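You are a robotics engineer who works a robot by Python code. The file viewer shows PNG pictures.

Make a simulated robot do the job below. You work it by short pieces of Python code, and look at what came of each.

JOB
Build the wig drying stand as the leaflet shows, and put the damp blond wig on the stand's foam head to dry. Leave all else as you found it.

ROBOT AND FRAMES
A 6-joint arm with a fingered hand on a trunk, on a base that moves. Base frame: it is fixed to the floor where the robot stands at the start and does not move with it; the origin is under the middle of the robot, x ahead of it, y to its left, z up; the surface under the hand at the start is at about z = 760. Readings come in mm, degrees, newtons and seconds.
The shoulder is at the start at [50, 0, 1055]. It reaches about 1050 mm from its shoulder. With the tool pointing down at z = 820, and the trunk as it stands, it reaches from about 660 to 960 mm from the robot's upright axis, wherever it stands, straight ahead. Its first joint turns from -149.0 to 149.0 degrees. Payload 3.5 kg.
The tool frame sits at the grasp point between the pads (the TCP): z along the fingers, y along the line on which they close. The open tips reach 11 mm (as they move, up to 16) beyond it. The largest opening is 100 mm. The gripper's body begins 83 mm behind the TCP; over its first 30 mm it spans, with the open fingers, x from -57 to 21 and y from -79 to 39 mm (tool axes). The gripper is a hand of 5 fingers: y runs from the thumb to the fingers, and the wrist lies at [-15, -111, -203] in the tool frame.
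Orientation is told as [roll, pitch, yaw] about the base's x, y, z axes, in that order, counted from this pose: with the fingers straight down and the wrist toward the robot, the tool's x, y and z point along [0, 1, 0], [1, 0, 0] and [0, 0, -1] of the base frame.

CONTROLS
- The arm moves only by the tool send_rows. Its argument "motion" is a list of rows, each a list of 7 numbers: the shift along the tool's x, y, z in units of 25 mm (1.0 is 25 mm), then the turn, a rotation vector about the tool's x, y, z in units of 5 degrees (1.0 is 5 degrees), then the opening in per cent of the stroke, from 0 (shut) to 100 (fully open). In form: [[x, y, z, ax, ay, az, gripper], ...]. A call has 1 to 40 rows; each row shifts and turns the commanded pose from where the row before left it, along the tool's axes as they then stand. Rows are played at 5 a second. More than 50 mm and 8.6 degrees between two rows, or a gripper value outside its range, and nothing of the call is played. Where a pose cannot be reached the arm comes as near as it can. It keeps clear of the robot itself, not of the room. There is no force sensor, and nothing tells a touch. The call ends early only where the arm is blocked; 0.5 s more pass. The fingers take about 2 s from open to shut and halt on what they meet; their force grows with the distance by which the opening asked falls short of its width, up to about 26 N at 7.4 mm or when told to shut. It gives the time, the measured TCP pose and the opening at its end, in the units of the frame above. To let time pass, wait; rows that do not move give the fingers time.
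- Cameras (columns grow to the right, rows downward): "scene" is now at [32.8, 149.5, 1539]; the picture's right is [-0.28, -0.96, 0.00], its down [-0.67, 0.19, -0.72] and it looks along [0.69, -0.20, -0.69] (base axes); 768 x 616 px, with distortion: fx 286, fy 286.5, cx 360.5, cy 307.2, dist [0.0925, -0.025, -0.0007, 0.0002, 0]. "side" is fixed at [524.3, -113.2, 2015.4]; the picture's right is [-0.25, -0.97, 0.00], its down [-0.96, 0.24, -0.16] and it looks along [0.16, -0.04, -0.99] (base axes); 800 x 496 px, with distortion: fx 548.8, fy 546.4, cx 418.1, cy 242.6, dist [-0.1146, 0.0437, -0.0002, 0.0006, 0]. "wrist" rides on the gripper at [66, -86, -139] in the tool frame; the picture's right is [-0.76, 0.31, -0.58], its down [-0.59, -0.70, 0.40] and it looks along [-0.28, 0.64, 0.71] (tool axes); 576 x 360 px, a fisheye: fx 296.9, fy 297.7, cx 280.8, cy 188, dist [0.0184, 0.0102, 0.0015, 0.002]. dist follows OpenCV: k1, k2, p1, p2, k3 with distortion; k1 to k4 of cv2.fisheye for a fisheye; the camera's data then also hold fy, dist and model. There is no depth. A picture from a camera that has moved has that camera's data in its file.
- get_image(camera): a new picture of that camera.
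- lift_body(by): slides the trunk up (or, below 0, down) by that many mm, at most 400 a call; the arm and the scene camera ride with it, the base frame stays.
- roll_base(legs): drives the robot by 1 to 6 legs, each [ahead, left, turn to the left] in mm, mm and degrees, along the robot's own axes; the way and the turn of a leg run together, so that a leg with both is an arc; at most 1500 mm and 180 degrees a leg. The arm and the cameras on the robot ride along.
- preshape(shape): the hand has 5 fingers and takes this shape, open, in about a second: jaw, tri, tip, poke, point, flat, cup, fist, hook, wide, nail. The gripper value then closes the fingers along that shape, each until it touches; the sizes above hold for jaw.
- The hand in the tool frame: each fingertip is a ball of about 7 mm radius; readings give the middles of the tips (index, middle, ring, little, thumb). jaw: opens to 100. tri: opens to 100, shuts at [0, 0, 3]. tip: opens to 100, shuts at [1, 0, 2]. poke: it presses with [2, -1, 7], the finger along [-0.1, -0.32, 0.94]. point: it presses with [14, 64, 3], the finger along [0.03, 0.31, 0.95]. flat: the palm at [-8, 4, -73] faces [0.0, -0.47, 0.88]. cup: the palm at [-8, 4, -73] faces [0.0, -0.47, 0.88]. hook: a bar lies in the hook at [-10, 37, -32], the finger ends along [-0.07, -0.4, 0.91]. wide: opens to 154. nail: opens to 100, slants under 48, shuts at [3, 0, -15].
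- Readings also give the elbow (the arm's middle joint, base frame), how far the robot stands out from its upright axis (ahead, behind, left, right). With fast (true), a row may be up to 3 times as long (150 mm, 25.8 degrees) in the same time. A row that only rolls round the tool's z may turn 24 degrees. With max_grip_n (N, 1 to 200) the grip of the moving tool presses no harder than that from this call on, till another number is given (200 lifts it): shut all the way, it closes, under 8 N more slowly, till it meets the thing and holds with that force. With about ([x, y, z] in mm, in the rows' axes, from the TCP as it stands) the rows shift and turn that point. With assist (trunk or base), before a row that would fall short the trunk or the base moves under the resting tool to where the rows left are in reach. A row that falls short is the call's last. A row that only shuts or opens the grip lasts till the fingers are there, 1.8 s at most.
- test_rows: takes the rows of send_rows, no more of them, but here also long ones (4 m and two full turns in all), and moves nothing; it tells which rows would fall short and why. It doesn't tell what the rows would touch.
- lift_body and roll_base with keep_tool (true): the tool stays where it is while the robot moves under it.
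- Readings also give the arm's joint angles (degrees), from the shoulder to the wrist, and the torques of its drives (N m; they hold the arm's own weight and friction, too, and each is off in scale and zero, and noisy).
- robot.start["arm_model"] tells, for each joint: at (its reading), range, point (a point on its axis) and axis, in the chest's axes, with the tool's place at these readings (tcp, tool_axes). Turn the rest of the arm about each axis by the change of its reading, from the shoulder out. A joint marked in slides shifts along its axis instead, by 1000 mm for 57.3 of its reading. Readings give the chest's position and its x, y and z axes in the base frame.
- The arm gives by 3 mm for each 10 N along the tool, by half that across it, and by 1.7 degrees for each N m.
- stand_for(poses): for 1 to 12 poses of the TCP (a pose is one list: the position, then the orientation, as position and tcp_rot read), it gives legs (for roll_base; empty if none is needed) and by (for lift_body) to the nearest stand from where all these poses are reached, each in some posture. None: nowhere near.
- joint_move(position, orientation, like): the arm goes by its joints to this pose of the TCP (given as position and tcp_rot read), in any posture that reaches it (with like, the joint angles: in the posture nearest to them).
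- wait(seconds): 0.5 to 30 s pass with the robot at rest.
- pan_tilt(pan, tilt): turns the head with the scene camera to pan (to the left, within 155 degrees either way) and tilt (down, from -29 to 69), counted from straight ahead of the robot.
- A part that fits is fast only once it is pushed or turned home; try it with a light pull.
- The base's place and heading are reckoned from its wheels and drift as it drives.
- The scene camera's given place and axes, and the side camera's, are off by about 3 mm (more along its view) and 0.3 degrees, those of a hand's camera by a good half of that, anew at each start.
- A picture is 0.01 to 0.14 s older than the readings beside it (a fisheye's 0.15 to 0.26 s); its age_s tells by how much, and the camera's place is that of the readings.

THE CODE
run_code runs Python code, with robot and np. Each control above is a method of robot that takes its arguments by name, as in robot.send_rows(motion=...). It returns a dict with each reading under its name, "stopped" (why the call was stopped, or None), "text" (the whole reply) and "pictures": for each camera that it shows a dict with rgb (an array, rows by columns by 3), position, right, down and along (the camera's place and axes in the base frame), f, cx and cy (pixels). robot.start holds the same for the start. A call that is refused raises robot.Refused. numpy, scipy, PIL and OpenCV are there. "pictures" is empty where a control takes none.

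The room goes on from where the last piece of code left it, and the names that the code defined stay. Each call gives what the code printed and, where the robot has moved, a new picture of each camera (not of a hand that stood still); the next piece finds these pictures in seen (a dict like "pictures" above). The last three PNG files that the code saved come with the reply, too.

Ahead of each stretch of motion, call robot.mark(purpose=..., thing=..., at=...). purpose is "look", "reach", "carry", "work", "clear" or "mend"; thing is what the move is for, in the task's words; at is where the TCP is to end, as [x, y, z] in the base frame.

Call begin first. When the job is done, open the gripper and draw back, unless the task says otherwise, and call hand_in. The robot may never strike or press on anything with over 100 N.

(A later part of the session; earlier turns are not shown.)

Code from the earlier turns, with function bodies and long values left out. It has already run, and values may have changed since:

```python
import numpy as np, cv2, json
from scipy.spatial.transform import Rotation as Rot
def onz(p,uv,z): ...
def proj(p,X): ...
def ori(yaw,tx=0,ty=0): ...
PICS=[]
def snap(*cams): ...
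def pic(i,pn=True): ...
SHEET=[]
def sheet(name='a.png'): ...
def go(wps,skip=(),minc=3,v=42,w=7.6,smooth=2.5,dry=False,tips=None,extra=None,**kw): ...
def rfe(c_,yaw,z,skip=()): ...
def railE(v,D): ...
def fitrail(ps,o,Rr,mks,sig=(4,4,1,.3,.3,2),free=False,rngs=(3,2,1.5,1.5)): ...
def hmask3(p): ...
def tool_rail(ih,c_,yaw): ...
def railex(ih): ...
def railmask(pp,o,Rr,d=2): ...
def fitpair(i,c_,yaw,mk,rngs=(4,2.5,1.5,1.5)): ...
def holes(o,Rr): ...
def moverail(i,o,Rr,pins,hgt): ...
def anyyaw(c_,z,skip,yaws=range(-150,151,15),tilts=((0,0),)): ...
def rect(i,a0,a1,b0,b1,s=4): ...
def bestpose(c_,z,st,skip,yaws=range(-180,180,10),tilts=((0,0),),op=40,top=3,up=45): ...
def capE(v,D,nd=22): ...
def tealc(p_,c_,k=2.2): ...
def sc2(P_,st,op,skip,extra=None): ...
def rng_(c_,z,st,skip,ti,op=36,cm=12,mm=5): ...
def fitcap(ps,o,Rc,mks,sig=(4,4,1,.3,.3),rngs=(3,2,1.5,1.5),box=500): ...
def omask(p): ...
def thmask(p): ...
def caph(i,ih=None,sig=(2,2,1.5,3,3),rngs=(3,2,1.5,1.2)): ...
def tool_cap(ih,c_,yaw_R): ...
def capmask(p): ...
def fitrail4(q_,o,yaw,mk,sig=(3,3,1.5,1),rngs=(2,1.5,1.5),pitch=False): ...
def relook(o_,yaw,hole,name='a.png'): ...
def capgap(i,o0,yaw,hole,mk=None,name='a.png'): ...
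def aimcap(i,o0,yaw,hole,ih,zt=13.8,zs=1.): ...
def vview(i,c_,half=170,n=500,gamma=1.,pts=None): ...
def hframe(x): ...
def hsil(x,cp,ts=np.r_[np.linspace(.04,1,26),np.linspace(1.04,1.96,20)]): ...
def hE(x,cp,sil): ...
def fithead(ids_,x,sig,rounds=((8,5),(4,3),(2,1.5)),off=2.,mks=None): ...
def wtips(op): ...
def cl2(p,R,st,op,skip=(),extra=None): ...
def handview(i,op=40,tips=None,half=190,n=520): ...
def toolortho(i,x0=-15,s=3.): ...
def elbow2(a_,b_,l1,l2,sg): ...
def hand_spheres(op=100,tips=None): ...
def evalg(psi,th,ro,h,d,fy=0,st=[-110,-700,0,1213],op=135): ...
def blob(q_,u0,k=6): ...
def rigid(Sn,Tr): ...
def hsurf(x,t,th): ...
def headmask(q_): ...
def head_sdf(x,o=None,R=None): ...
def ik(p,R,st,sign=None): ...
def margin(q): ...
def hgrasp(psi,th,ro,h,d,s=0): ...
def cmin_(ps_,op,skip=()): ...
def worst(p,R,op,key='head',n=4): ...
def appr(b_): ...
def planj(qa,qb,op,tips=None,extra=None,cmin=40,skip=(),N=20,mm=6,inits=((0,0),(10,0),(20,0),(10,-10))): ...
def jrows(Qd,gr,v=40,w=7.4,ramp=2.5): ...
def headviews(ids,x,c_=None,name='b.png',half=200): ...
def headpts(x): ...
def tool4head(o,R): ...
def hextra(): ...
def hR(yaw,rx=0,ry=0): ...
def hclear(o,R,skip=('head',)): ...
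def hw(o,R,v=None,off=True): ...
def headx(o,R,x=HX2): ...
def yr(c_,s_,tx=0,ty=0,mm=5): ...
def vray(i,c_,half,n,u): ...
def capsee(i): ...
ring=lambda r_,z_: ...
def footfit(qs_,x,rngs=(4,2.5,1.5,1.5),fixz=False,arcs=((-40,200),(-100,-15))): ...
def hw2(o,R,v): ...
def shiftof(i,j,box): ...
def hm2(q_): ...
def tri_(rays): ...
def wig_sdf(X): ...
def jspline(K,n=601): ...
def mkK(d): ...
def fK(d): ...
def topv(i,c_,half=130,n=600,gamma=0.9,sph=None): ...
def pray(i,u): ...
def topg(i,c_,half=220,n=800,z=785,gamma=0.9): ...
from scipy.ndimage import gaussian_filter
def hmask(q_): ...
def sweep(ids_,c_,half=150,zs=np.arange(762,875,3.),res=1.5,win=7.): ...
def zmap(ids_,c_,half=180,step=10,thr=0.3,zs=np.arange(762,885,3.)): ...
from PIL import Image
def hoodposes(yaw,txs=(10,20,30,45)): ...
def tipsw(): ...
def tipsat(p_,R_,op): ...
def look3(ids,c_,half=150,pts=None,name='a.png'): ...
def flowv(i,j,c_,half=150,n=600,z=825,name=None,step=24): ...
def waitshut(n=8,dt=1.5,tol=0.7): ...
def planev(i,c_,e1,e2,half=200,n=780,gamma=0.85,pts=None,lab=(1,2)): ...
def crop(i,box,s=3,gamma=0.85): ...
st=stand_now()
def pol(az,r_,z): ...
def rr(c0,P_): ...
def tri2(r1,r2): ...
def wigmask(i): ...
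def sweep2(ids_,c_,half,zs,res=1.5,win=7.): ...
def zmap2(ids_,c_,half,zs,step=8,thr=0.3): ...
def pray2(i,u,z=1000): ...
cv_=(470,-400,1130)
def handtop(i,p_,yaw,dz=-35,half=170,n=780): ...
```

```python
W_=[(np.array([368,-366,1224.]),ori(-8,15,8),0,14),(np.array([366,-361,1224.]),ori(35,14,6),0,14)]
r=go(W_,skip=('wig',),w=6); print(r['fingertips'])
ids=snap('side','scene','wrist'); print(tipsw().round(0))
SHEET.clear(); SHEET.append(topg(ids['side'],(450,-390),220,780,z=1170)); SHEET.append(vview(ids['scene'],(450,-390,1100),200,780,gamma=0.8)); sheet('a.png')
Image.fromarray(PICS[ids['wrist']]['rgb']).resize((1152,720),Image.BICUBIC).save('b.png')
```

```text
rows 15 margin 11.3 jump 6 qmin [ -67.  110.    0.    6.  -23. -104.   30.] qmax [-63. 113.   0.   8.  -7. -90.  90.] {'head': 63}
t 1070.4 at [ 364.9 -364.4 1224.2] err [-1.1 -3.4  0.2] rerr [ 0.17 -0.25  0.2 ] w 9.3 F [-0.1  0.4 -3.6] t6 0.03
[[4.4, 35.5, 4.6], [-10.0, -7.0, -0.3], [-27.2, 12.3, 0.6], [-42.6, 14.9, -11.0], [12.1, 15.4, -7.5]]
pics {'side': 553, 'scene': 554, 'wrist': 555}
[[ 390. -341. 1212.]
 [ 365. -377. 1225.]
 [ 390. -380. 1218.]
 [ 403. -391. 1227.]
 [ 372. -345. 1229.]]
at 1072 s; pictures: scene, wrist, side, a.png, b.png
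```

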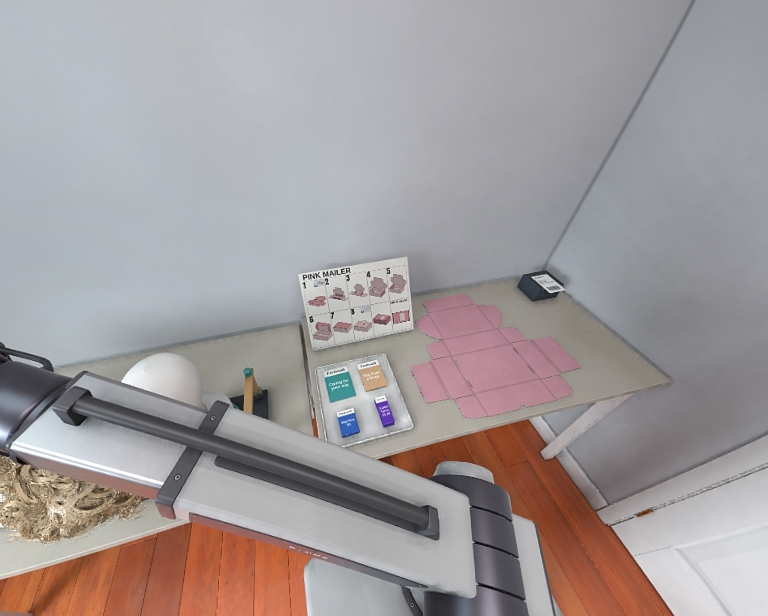

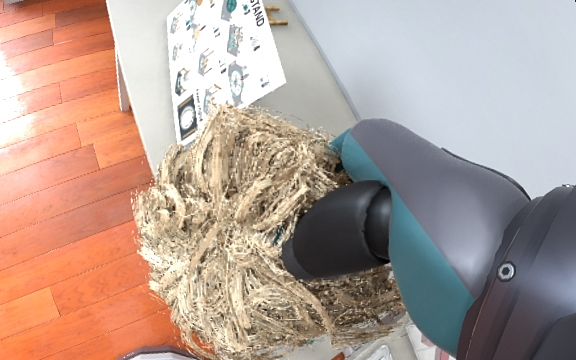

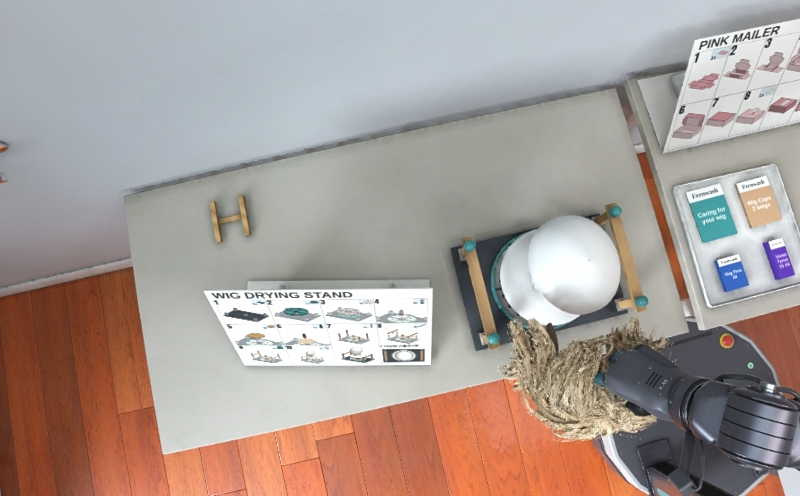

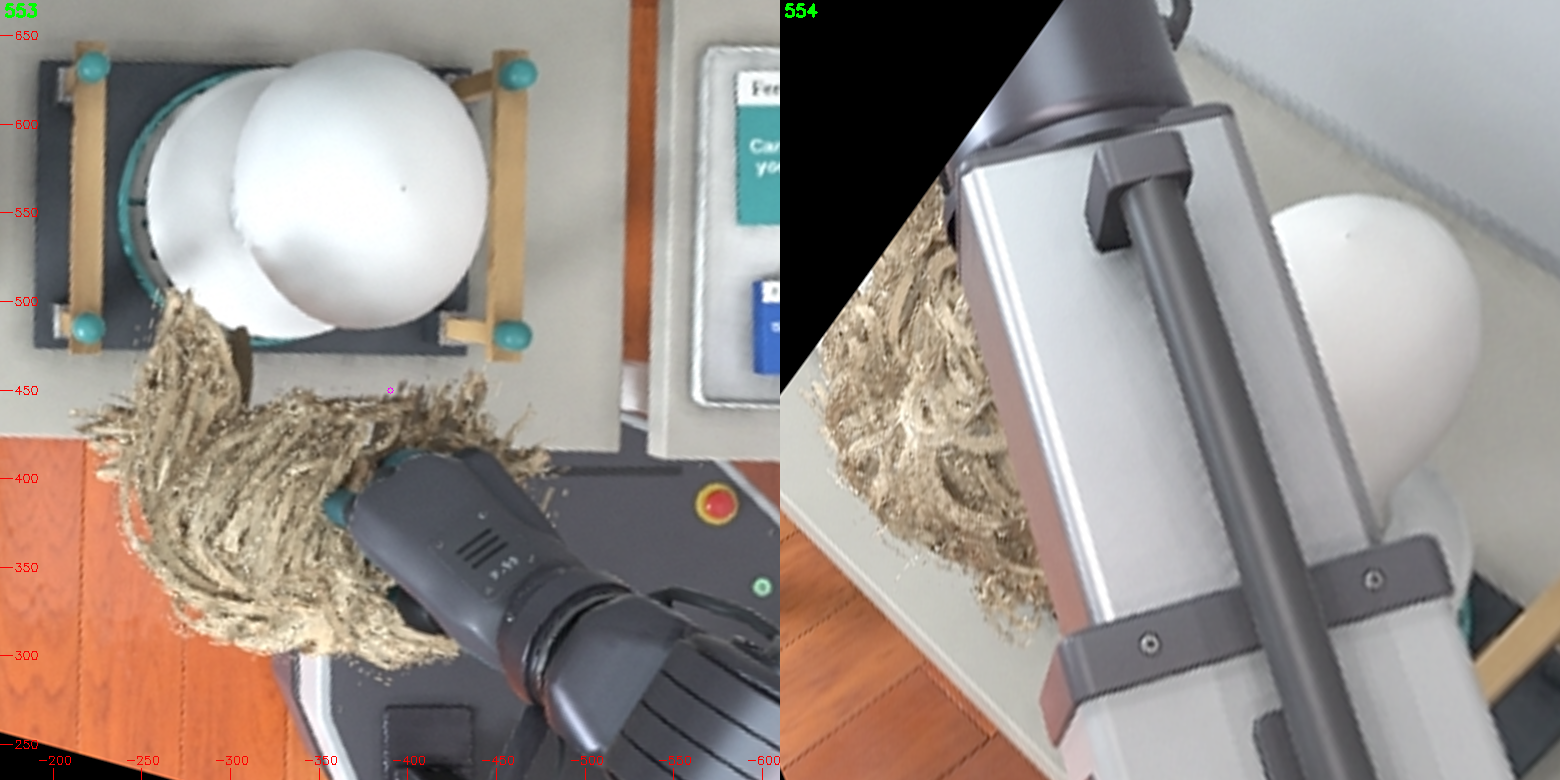

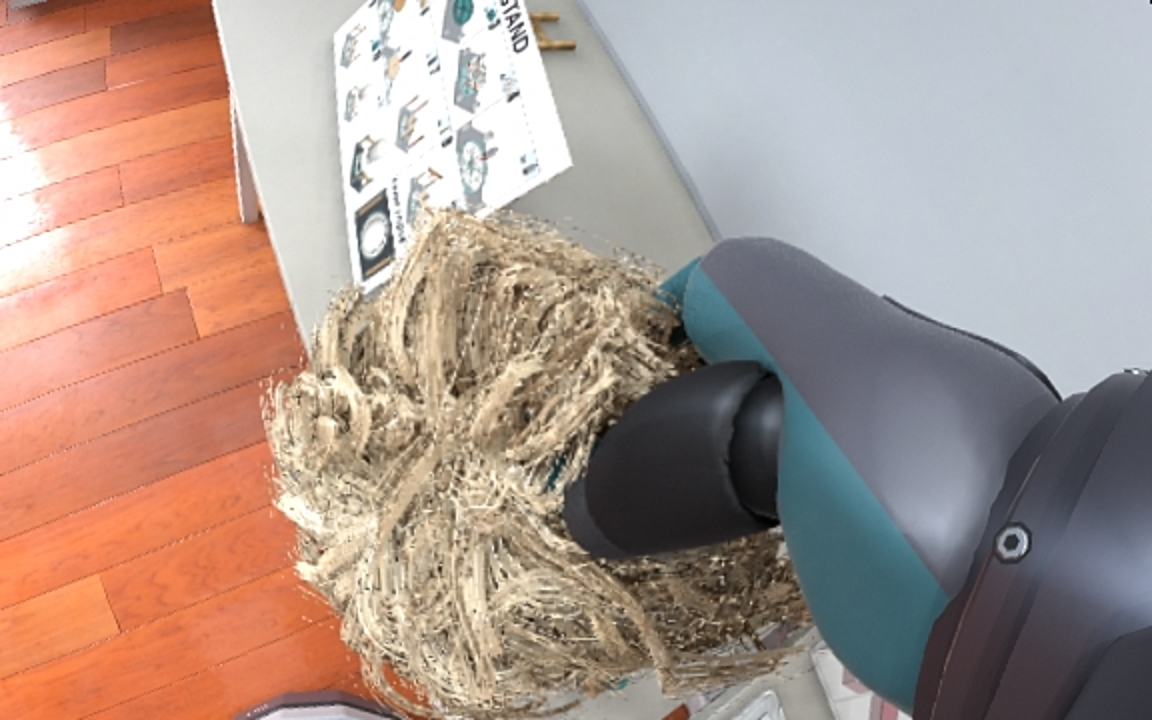

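```python
cs=np.array(pic(553)['position']); cv_=(450,-390,1100)
print('whorl',[(lambda X:(X[0].round(0).tolist(),X[1][0]))(tri_([rr(cs,(x_,y_,1170)),vray(554,cv_,200,780,(122,412))])) for x_,y_ in ((305,-345),(310,-320),(300,-370),(320,-300))])
print('wrist/scene',[(lambda X:(X[0].round(0).tolist(),X[1][0]))(tri_([pray2(555,u_),vray(554,cv_,200,780,(122,412))])) for u_ in ((152,265),(155,285),(145,250),(165,275))])
Image.fromarray(crop(553,(480,290,700,460),6,1.2)).save('a.png')
Image.fromarray(crop(554,(0,420,180,570),7,1.1)).save('b.png')
_=zmap2((553,555),(390,-350),130,np.arange(1060,1270,3.))
```

```text
whorl [([309.0, -350.0, 1165.0], 6.7), ([314.0, -332.0, 1146.0], 11.8), ([305.0, -367.0, 1183.0], 1.8), ([321.0, -317.0, 1127.0], 13.4)]
wrist/scene [([305.0, -350.0, 1165.0], 10.2), ([300.0, -362.0, 1180.0], 8.5), ([308.0, -339.0, 1155.0], 13.6), ([307.0, -357.0, 1171.0], 5.3)]
      -226 -238 -250 -262 -274 -286 -298 -310 -322 -334 -346 -359 -371 -383 -395 -407 -419 -431 -443 -455 -467 -480
  513 1066 1072    .    .    .    .    .    .    .    .    .    .    .    .    .    .    .    .    .    .    .    .
  501 1075 1078    .    .    .    .    .    .    .    .    .    .    .    .    .    .    .    .    .    .    . 1141
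  489    .    .    .    .    . 1063 1060 1060    .    .    .    .    .    .    .    .    .    .    . 1117    . 1141
  477    .    .    .    . 1135 1138    .    .    .    .    .    .    .    .    .    .    .    . 1147 1120 1072 1075
  465    .    .    . 1108 1108    .    .    .    .    .    .    .    .    .    .    .    .    .    .    .    .    .
  453    .    .    . 1105 1105    .    .    .    .    .    .    .    .    .    .    .    .    .    .    .    .    .
  441    .    .    . 1135 1135 1156    .    .    .    .    .    .    .    .    .    .    .    .    .    . 1075 1072
  429    . 1147 1147 1069 1132 1186    . 1204    . 1060    .    . 1060    .    .    .    .    .    .    . 1078 1072
  417    .    .    . 1066    .    .    .    .    .    .    .    . 1060    . 1087    .    . 1063    .    . 1123 1126
  405    .    .    .    .    .    .    .    .    .    .    .    . 1060    . 1090    .    .    .    .    .    .    .
  393    .    .    . 1075    .    .    .    .    .    .    . 1099 1060    . 1087    .    .    .    .    .    .    .
  380    .    .    .    . 1171    . 1081 1084 1084    .    .    .    .    .    .    .    .    .    .    .    .    .
  368    .    .    .    .    . 1228 1126 1123 1123 1063    .    .    .    .    .    .    .    .    .    .    .    .
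  356    .    .    . 1144    . 1204 1204 1123 1060 1099 1093    .    .    .    .    .    .    .    .    .    .    .
  344    .    .    . 1141 1156 1201 1201    . 1207 1210    .    .    .    .    .    .    .    .    .    .    .    .
  332    .    .    .    . 1162 1171 1183 1183    .    .    .    .    .    .    .    .    .    .    .    .    .    .
  320    .    .    .    .    .    . 1141 1147    .    .    . 1207    .    .    .    .    .    .    .    .    .    .
  308    .    .    .    .    .    . 1069    .    .    . 1144    .    . 1168    .    .    .    .    .    .    .    .
  296    .    .    .    .    .    .    .    .    . 1132 1144 1090    .    .    .    .    .    .    .    .    .    .
  284    .    .    .    .    .    .    .    .    .    .    .    .    .    .    .    .    .    .    .    .    .    .
  272    .    .    .    .    .    .    .    .    .    .    .    .    .    .    .    .    .    .    .    .    .    .
  260    .    .    .    .    .    .    .    .    .    .    .    .    .    .    .    .    .    .    .    .    .    .
at 1072 s; pictures: a.png, b.png
```

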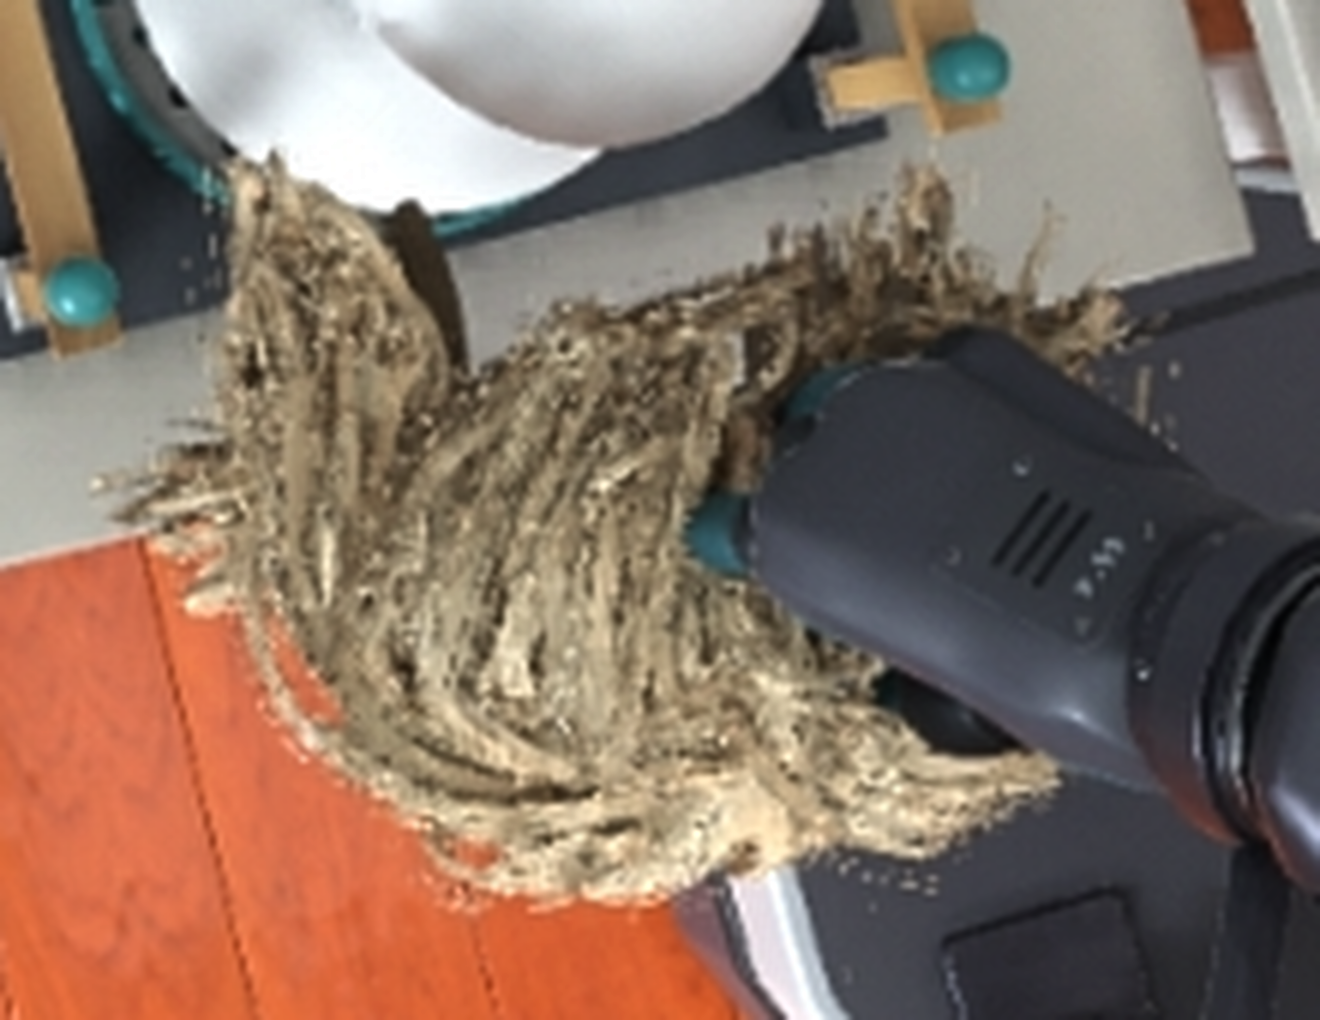

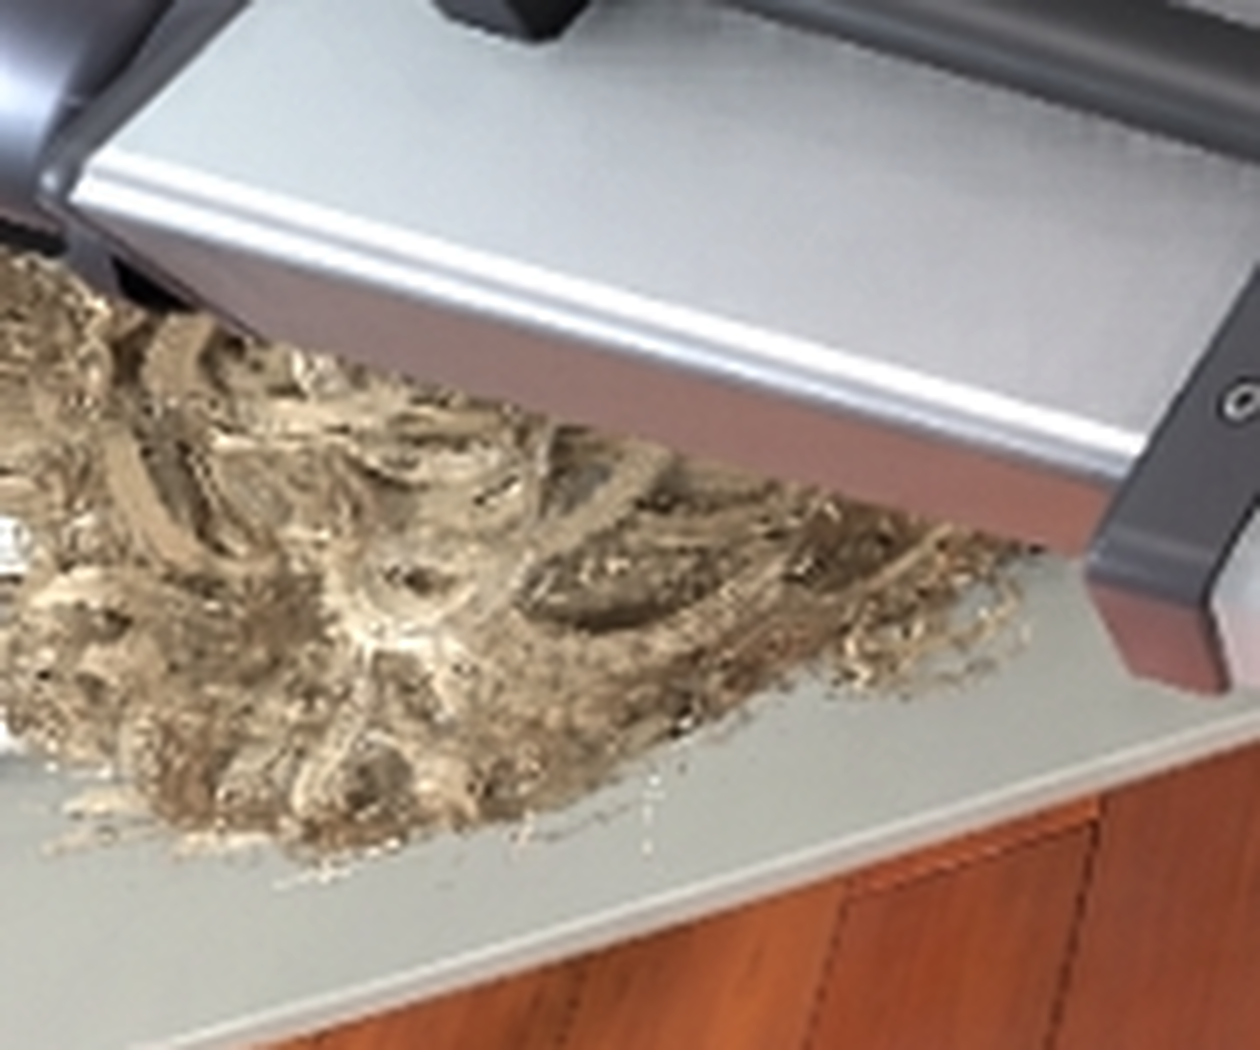

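```python
RH=ori(35,14,6)
W_=[(np.array([378,-381,1186.]),RH,0,14),(np.array([420,-388,1178.]),RH,0,14),(np.array([480,-395,1176.]),RH,0,12)]
r=go(W_,skip=('wig',),w=6); print(r['fingertips'])
def lookH(half=200,z=1130,c_=(520,-400)):
    global ids
    ids=snap('side','scene','wrist'); print(tipsw().round(0).tolist())
    SHEET.clear(); SHEET.append(topg(ids['side'],c_,half,780,z=z,gamma=1.1)); SHEET.append(vview(ids['scene'],(*c_,1080),200,780,gamma=0.9)); sheet('a.png')
    Image.fromarray(PICS[ids['wrist']]['rgb']).resize((1152,720),Image.BICUBIC).save('b.png')
lookH()
```

```text
rows 15 margin 24.8 jump 1 qmin [-63. 108.   0.   5.  -7. -90.  19.] qmax [-51. 113.   0.   7.  -2. -84.  30.] {'head': 39}
t 1079.4 at [ 480.  -395.4 1175.9] err [ 0.  -0.4 -0.1] rerr [ 0.06 -0.08  0.2 ] w 9.3 F [-0.5 -0.2 -1.4] t6 0.0
[[4.4, 35.5, 4.6], [-10.0, -7.0, -0.3], [-27.2, 12.3, 0.6], [-42.6, 14.9, -11.0], [12.1, 15.4, -7.5]]
pics {'side': 556, 'scene': 557, 'wrist': 558}
[[505.0, -372.0, 1163.0], [480.0, -408.0, 1177.0], [505.0, -411.0, 1170.0], [518.0, -422.0, 1179.0], [487.0, -376.0, 1181.0]]
at 1081 s; pictures: scene, wrist, side, a.png, b.png
```

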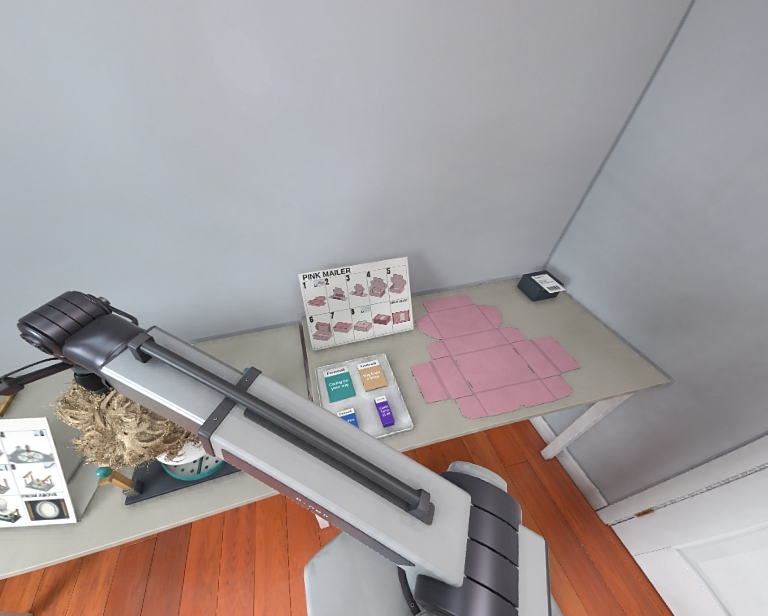

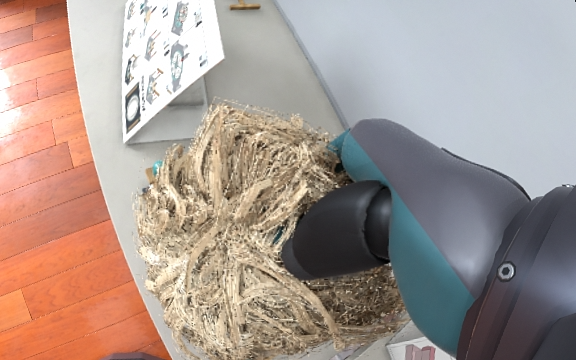

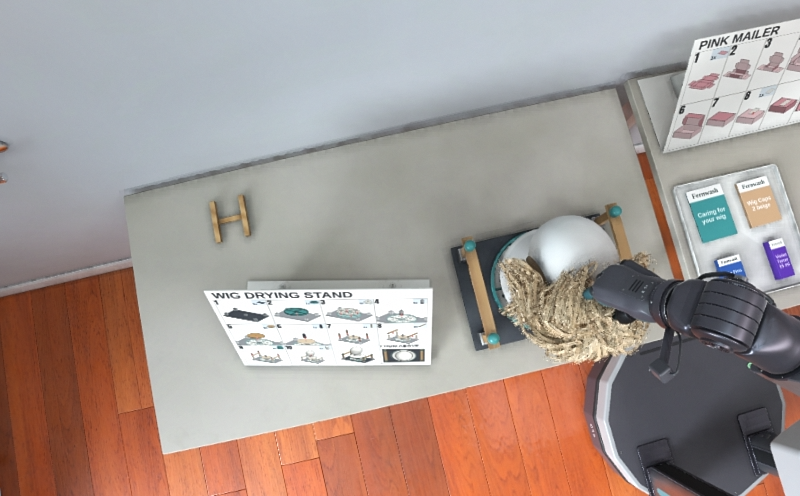

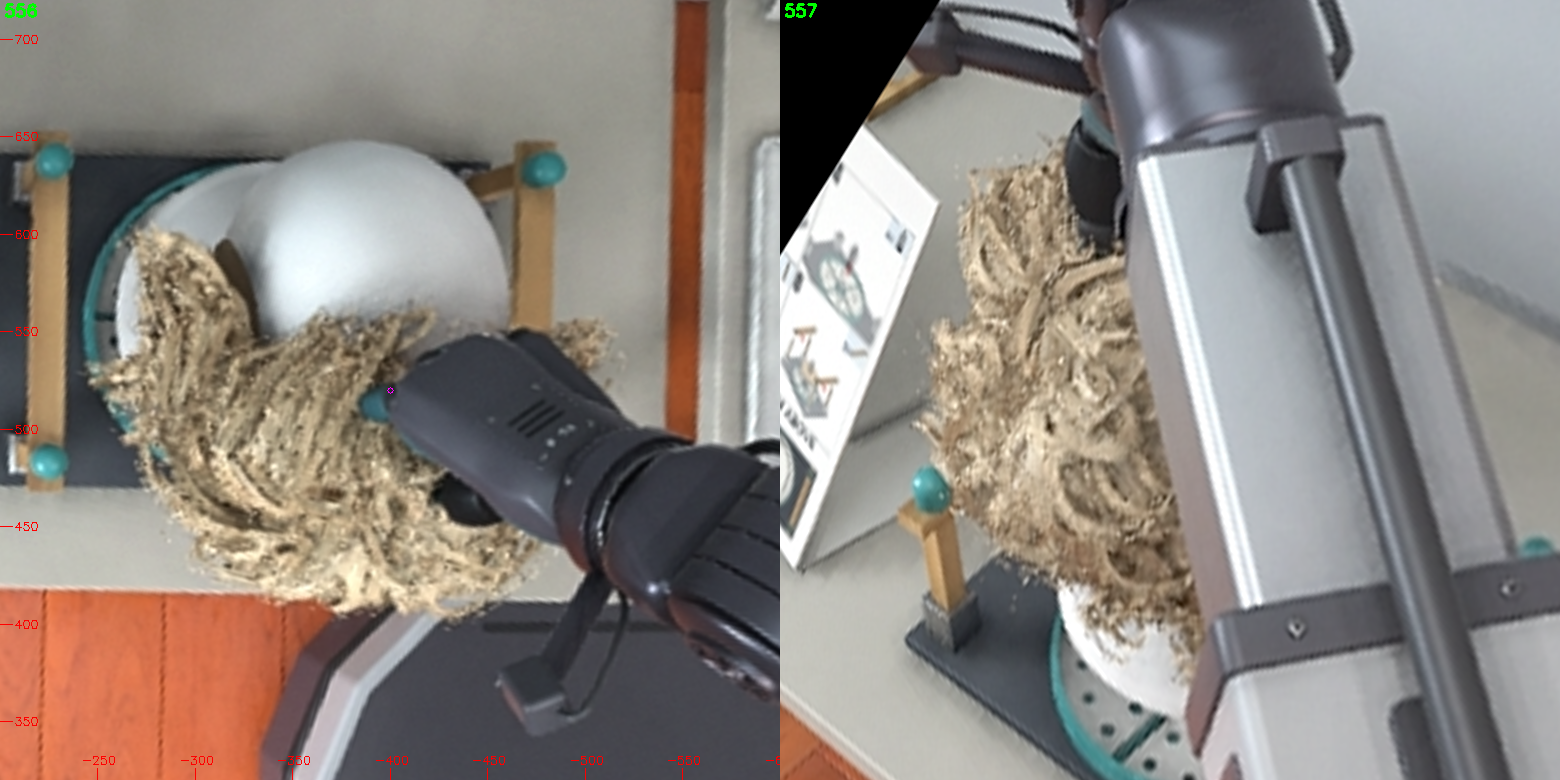

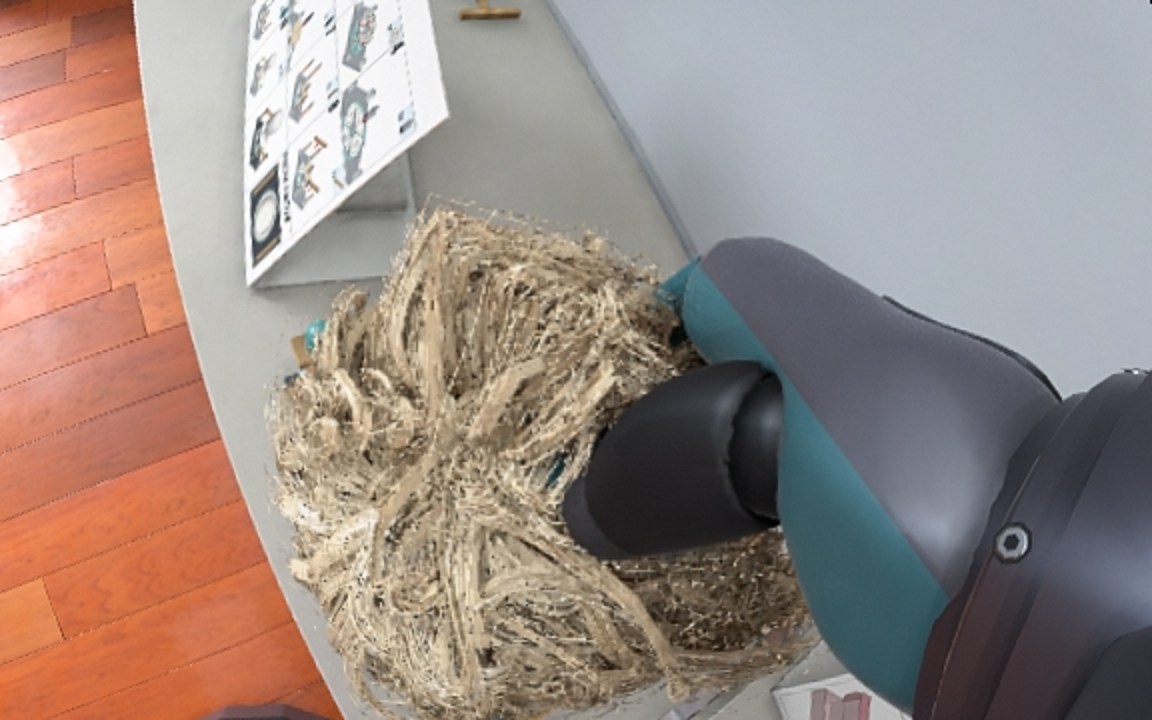

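```python
W_=[(np.array([565,-405,1174.]),ori(35,16,3),0,12)]
r=go(W_,skip=('wig',),w=6); print(r['fingertips'])
lookH(c_=(550,-400))
```

```text
rows 11 margin 29.9 jump 1 qmin [-51. 106.   0.   7.  -2. -85.  12.] qmax [-45. 108.   0.  10.  -2. -84.  19.] {'head': 19}
t 1084.7 at [ 565.3 -405.  1175.4] err [0.3 0.  1.4] rerr [-0.12 -0.33 -0.02] w 9.3 F [-1.4 -0.2 -1.3] t6 -0.05
[[4.4, 35.5, 4.6], [-10.0, -7.0, -0.3], [-27.2, 12.3, 0.6], [-42.6, 14.9, -11.0], [12.1, 15.4, -7.5]]
pics {'side': 559, 'scene': 560, 'wrist': 561}
[[590.0, -382.0, 1162.0], [565.0, -417.0, 1177.0], [590.0, -421.0, 1170.0], [604.0, -431.0, 1180.0], [573.0, -386.0, 1179.0]]
at 1086 s; pictures: scene, wrist, side, a.png, b.png
```

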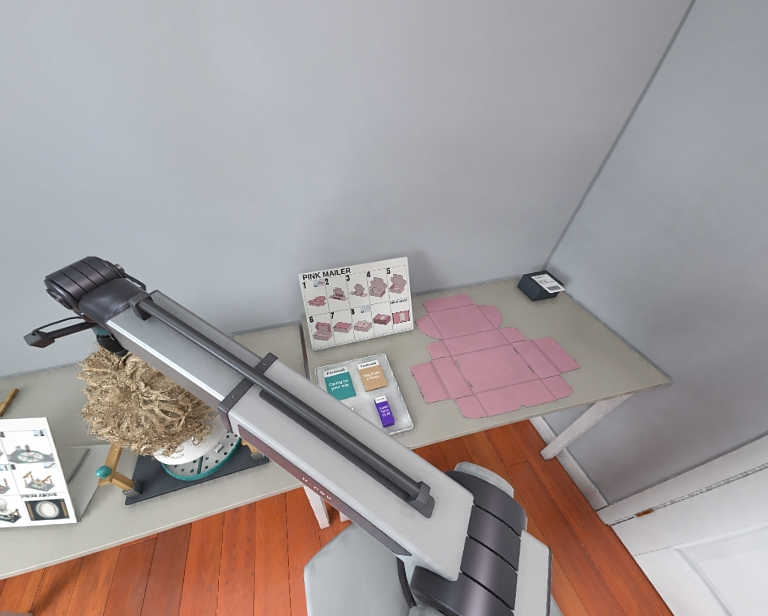

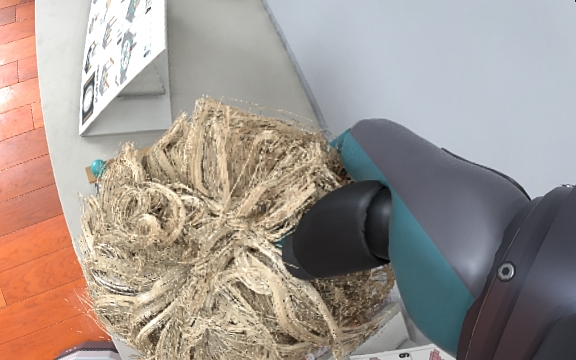

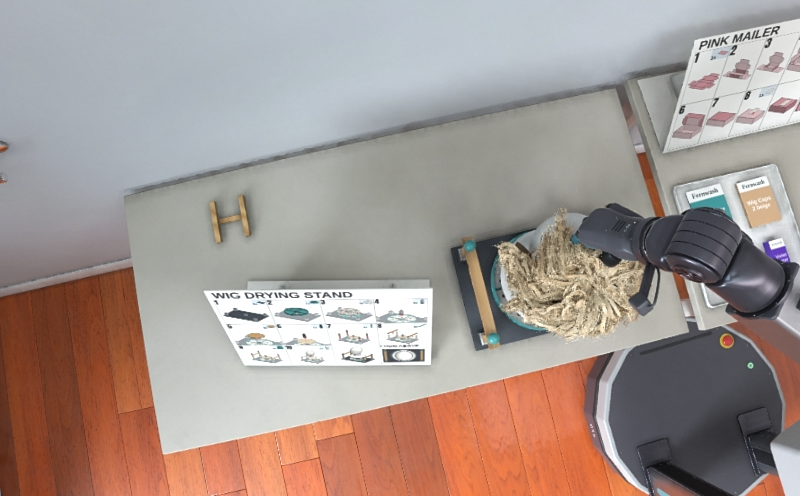

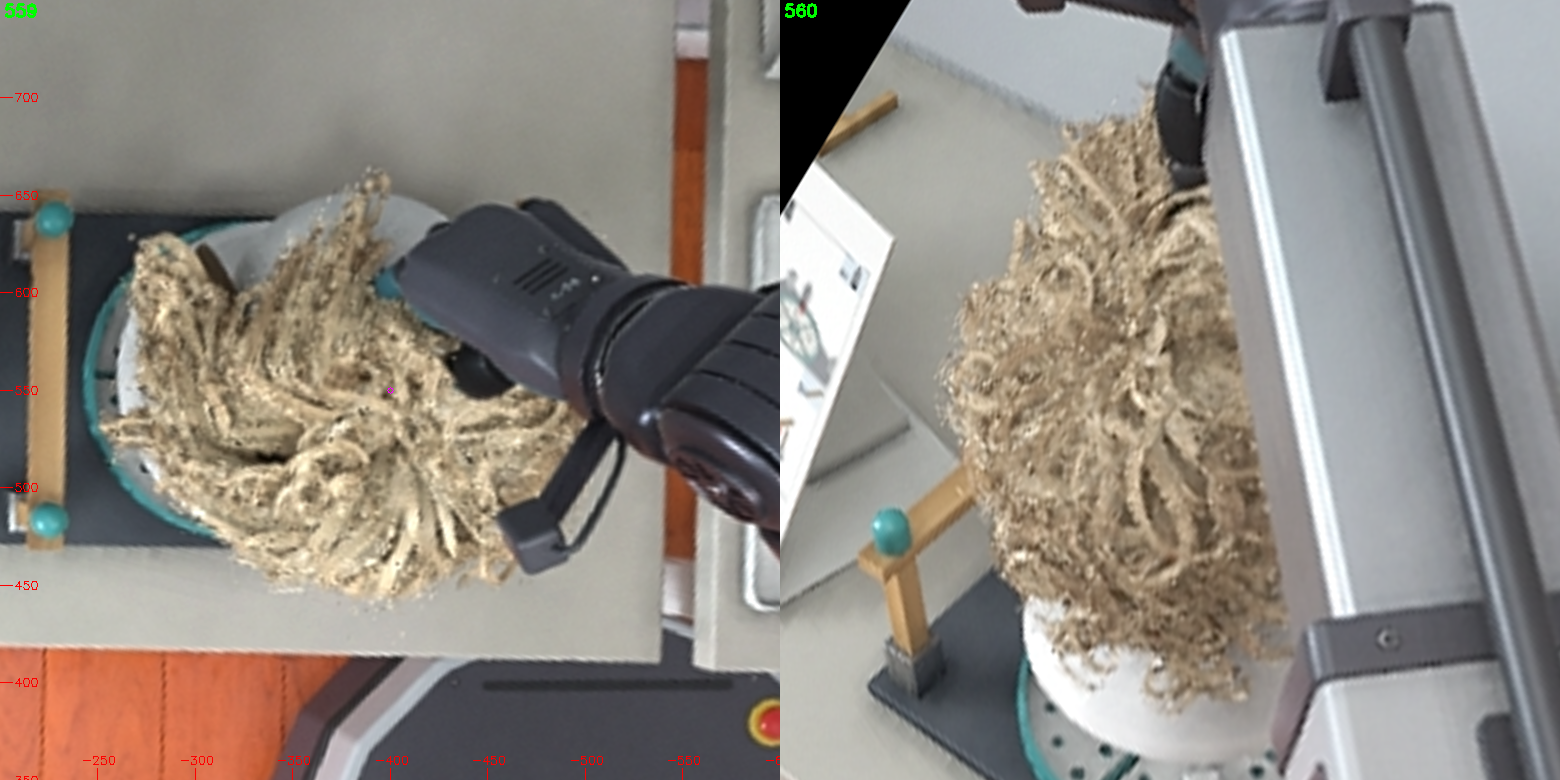

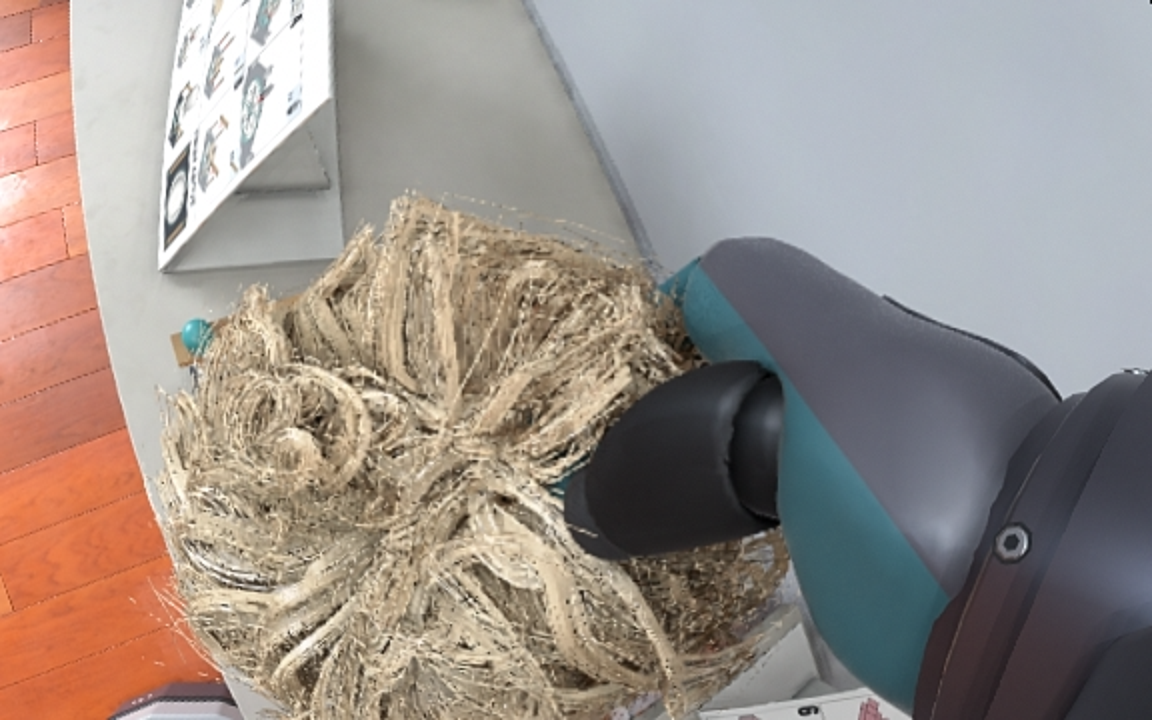

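```python
Image.fromarray(np.hstack([crop(559,(490,200,650,350),5,1.2),crop(560,(70,335,230,485),5,1.1)])).save('a.png')
Image.fromarray(crop(561,(70,90,400,360),4,1.1)).save('b.png')
_=zmap2((559,561),(540,-390),130,np.arange(1020,1230,3.))
```

```text
-266 -278 -290 -302 -314 -326 -338 -350 -362 -374 -386 -399 -411 -423 -435 -447 -459 -471 -483 -495 -507 -520
  663    .    .    .    .    .    .    .    .    .    .    .    .    .    .    .    .    .    .    .    .    .    .
  651    .    .    .    .    .    .    .    .    .    .    .    .    .    .    .    .    .    .    .    .    .    .
  639    .    .    .    .    .    .    .    .    .    .    .    .    .    .    .    .    .    .    .    .    .    .
  627    .    .    .    .    .    .    .    .    .    .    . 1056    .    .    .    .    .    .    .    .    .    .
  615    .    . 1074 1044 1104    . 1020    .    .    . 1062 1056    .    .    .    .    .    .    .    .    .    .
  603    .    . 1086 1068 1113    . 1170    .    . 1056 1053 1056 1020 1020    .    .    .    .    .    .    .    .
  591    .    .    .    .    .    . 1170    .    .    . 1053 1056    .    . 1020    .    .    .    .    .    .    .
  579    .    .    .    .    .    .    .    . 1056 1113 1149    .    . 1044 1041    .    .    .    .    .    .    .
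  567    .    .    .    .    .    .    .    .    . 1113 1107    .    . 1059    .    .    .    .    .    .    .    .
  555    .    .    .    .    . 1155    .    .    . 1218 1215 1026    .    .    .    .    .    .    .    .    .    .
  543    .    .    .    . 1140 1140 1200 1200 1194 1209 1209 1020    . 1209 1209 1209 1098 1128    .    .    .    .
  530    .    .    . 1074 1137 1137 1188    . 1170 1170 1179 1185 1197 1206 1209 1209    . 1020 1119    .    .    .
  518    .    .    . 1029 1134 1140 1152 1095 1167 1161 1161 1173 1197 1197 1206 1206    .    .    .    .    .    .
  506    .    .    .    . 1137 1143 1152 1158 1161 1161 1158 1152 1146 1185 1176 1161    .    .    .    .    .    .
  494    .    .    .    .    . 1026 1026 1155 1158 1155 1146 1146 1146 1149 1161 1146 1119    .    .    .    .    .
  482    .    .    .    .    .    . 1101 1149 1149 1146 1143 1143 1146 1149 1149 1029    .    .    .    .    .    .
  470    .    .    .    .    .    . 1116 1119    . 1134 1140 1140 1143 1143 1143 1131    .    .    .    .    .    .
  458    .    .    .    .    .    .    . 1116    . 1059 1140 1137 1134 1137    . 1050    .    .    .    .    .    .
  446    .    .    .    .    .    .    .    .    .    .    .    .    .    .    .    .    .    .    .    .    .    .
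  434    .    .    .    .    .    .    .    .    .    .    .    .    .    .    .    .    .    .    .    .    .    .
  422    .    .    .    .    .    .    .    .    .    .    .    .    .    .    .    .    .    .    .    .    .    .
  410    .    .    .    .    .    .    .    .    .    .    .    .    .    .    .    .    .    .    .    .    .    .
at 1086 s; pictures: a.png, b.png
```

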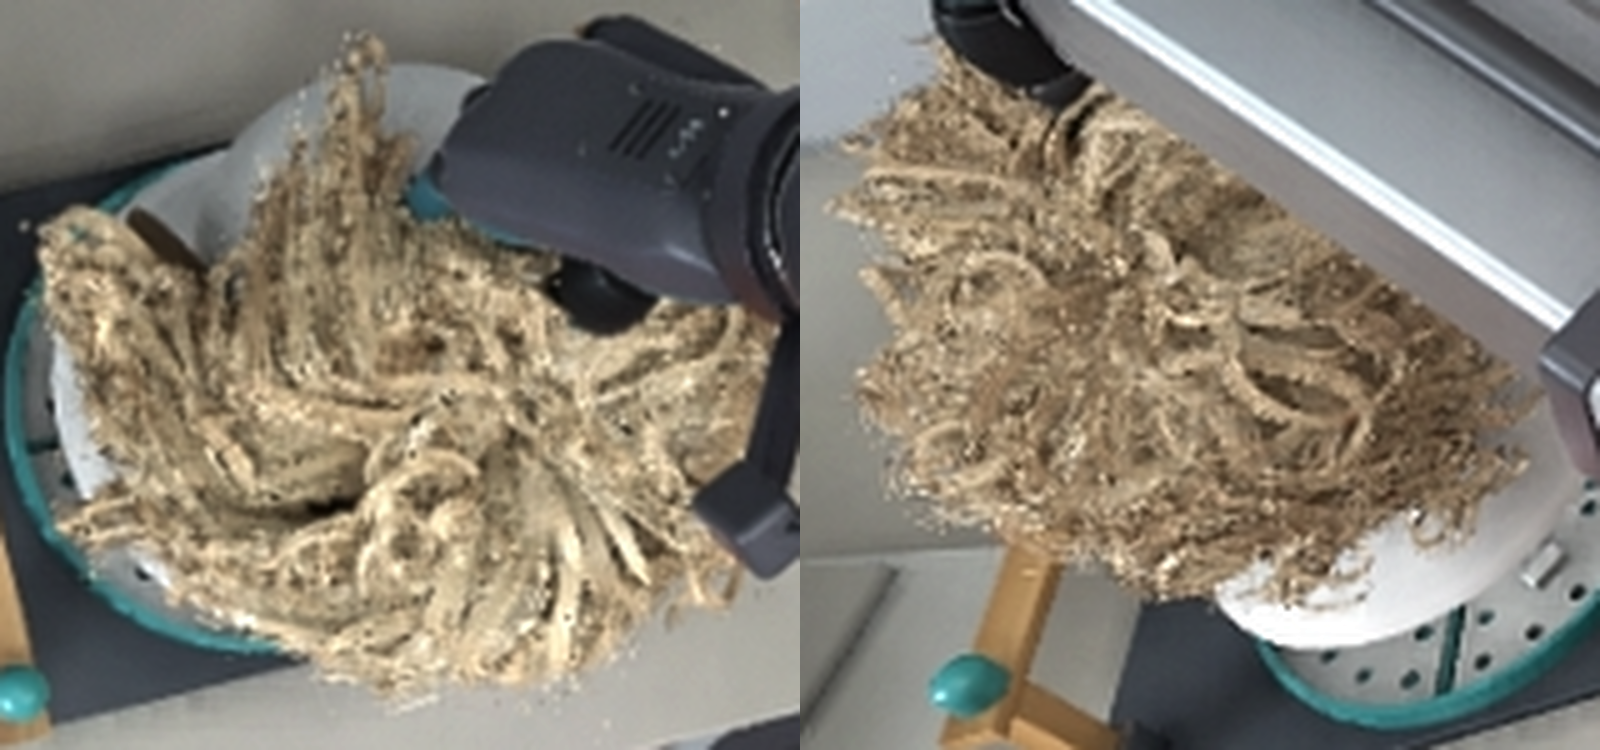

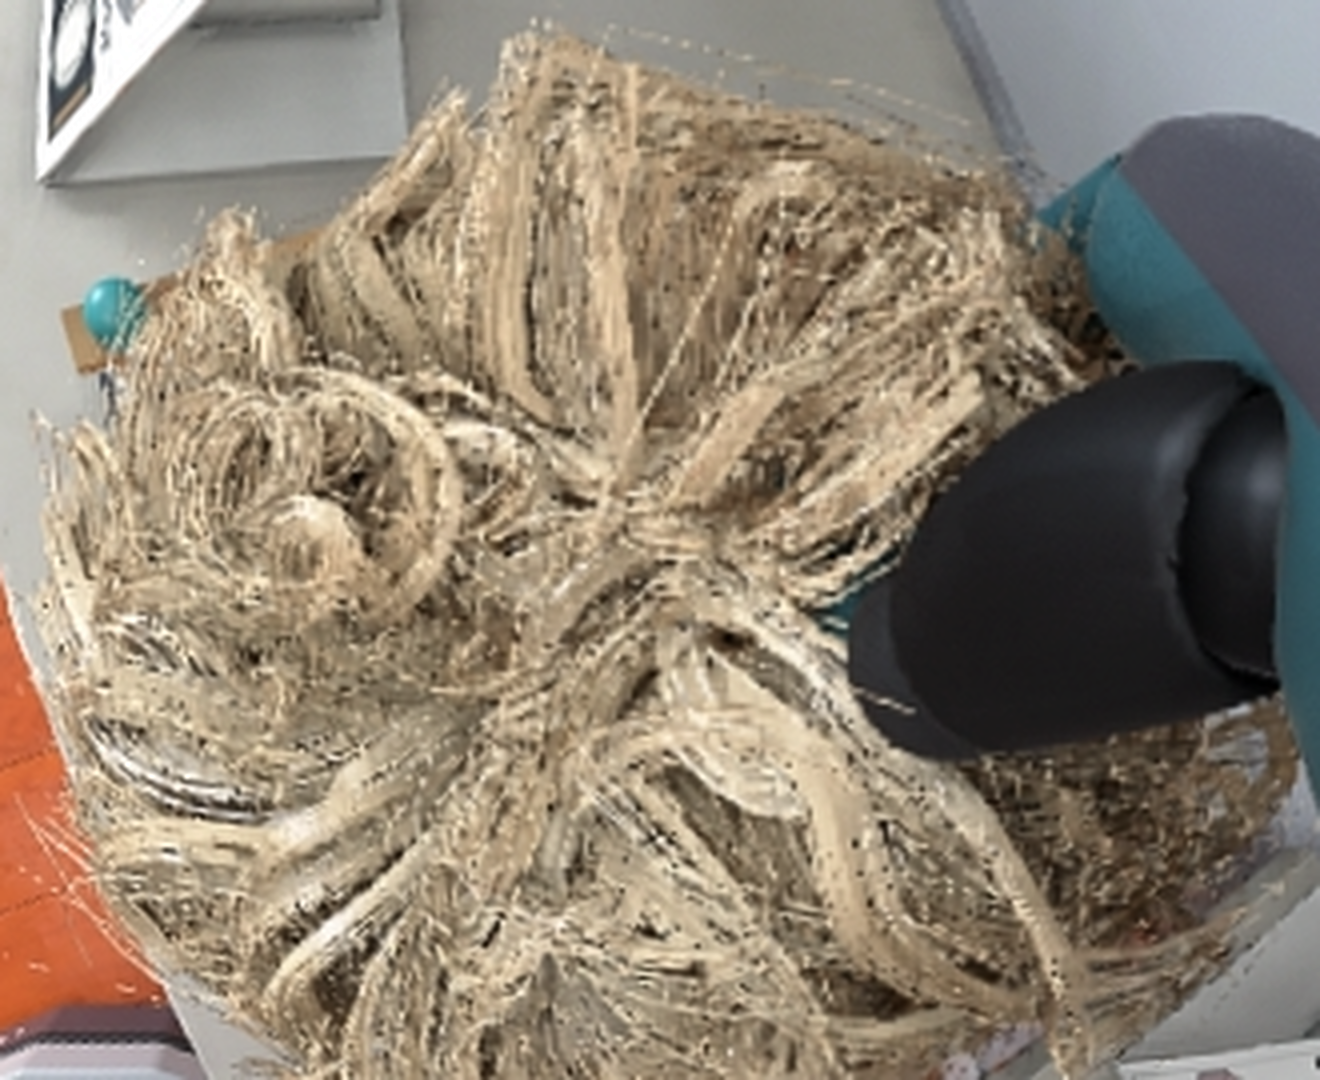

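```python
def pitchH(a_,R_): 
    ax=np.array([np.sin(np.radians(7)),np.cos(np.radians(7)),0]); return Rot.from_rotvec(np.radians(a_)*ax).as_matrix()@R_
RH1=ori(35,16,3); print(pitchH(20,RH1)[:,2].round(2),RH1[:,2].round(2))
W_=[(np.array([597,-410,1170.]),pitchH(9,RH1),0,10),(np.array([624,-414,1155.]),pitchH(20,RH1),0,10)]
r=go(W_,skip=('wig',),w=4); print(r['fingertips'])
lookH(c_=(570,-400))
```

```text
[-0.57 -0.08 -0.82] [-0.26 -0.12 -0.96]
rows 10 margin 20.0 jump 3 qmin [-45. 102.   0.  11.  -1. -95.   8.] qmax [-36. 106.   0.  15.  15. -85.  12.] {'head': 16}
t 1088.0 at [ 622.  -414.3 1155.8] err [-2.  -0.3  0.8] rerr [ 0.11 -0.33  0.28] w 8.6 F [-2.1 -0.2 -0.7] t6 0.03
[[3.7, 33.6, 3.9], [-9.6, -8.0, -1.1], [-27.2, 11.9, 0.2], [-42.6, 14.9, -11.0], [11.4, 14.8, -6.1]]
pics {'side': 562, 'scene': 563, 'wrist': 564}
[[640.0, -392.0, 1137.0], [622.0, -427.0, 1158.0], [643.0, -430.0, 1142.0], [660.0, -440.0, 1146.0], [629.0, -396.0, 1157.0]]
at 1090 s; pictures: scene, wrist, side, a.png, b.png
```

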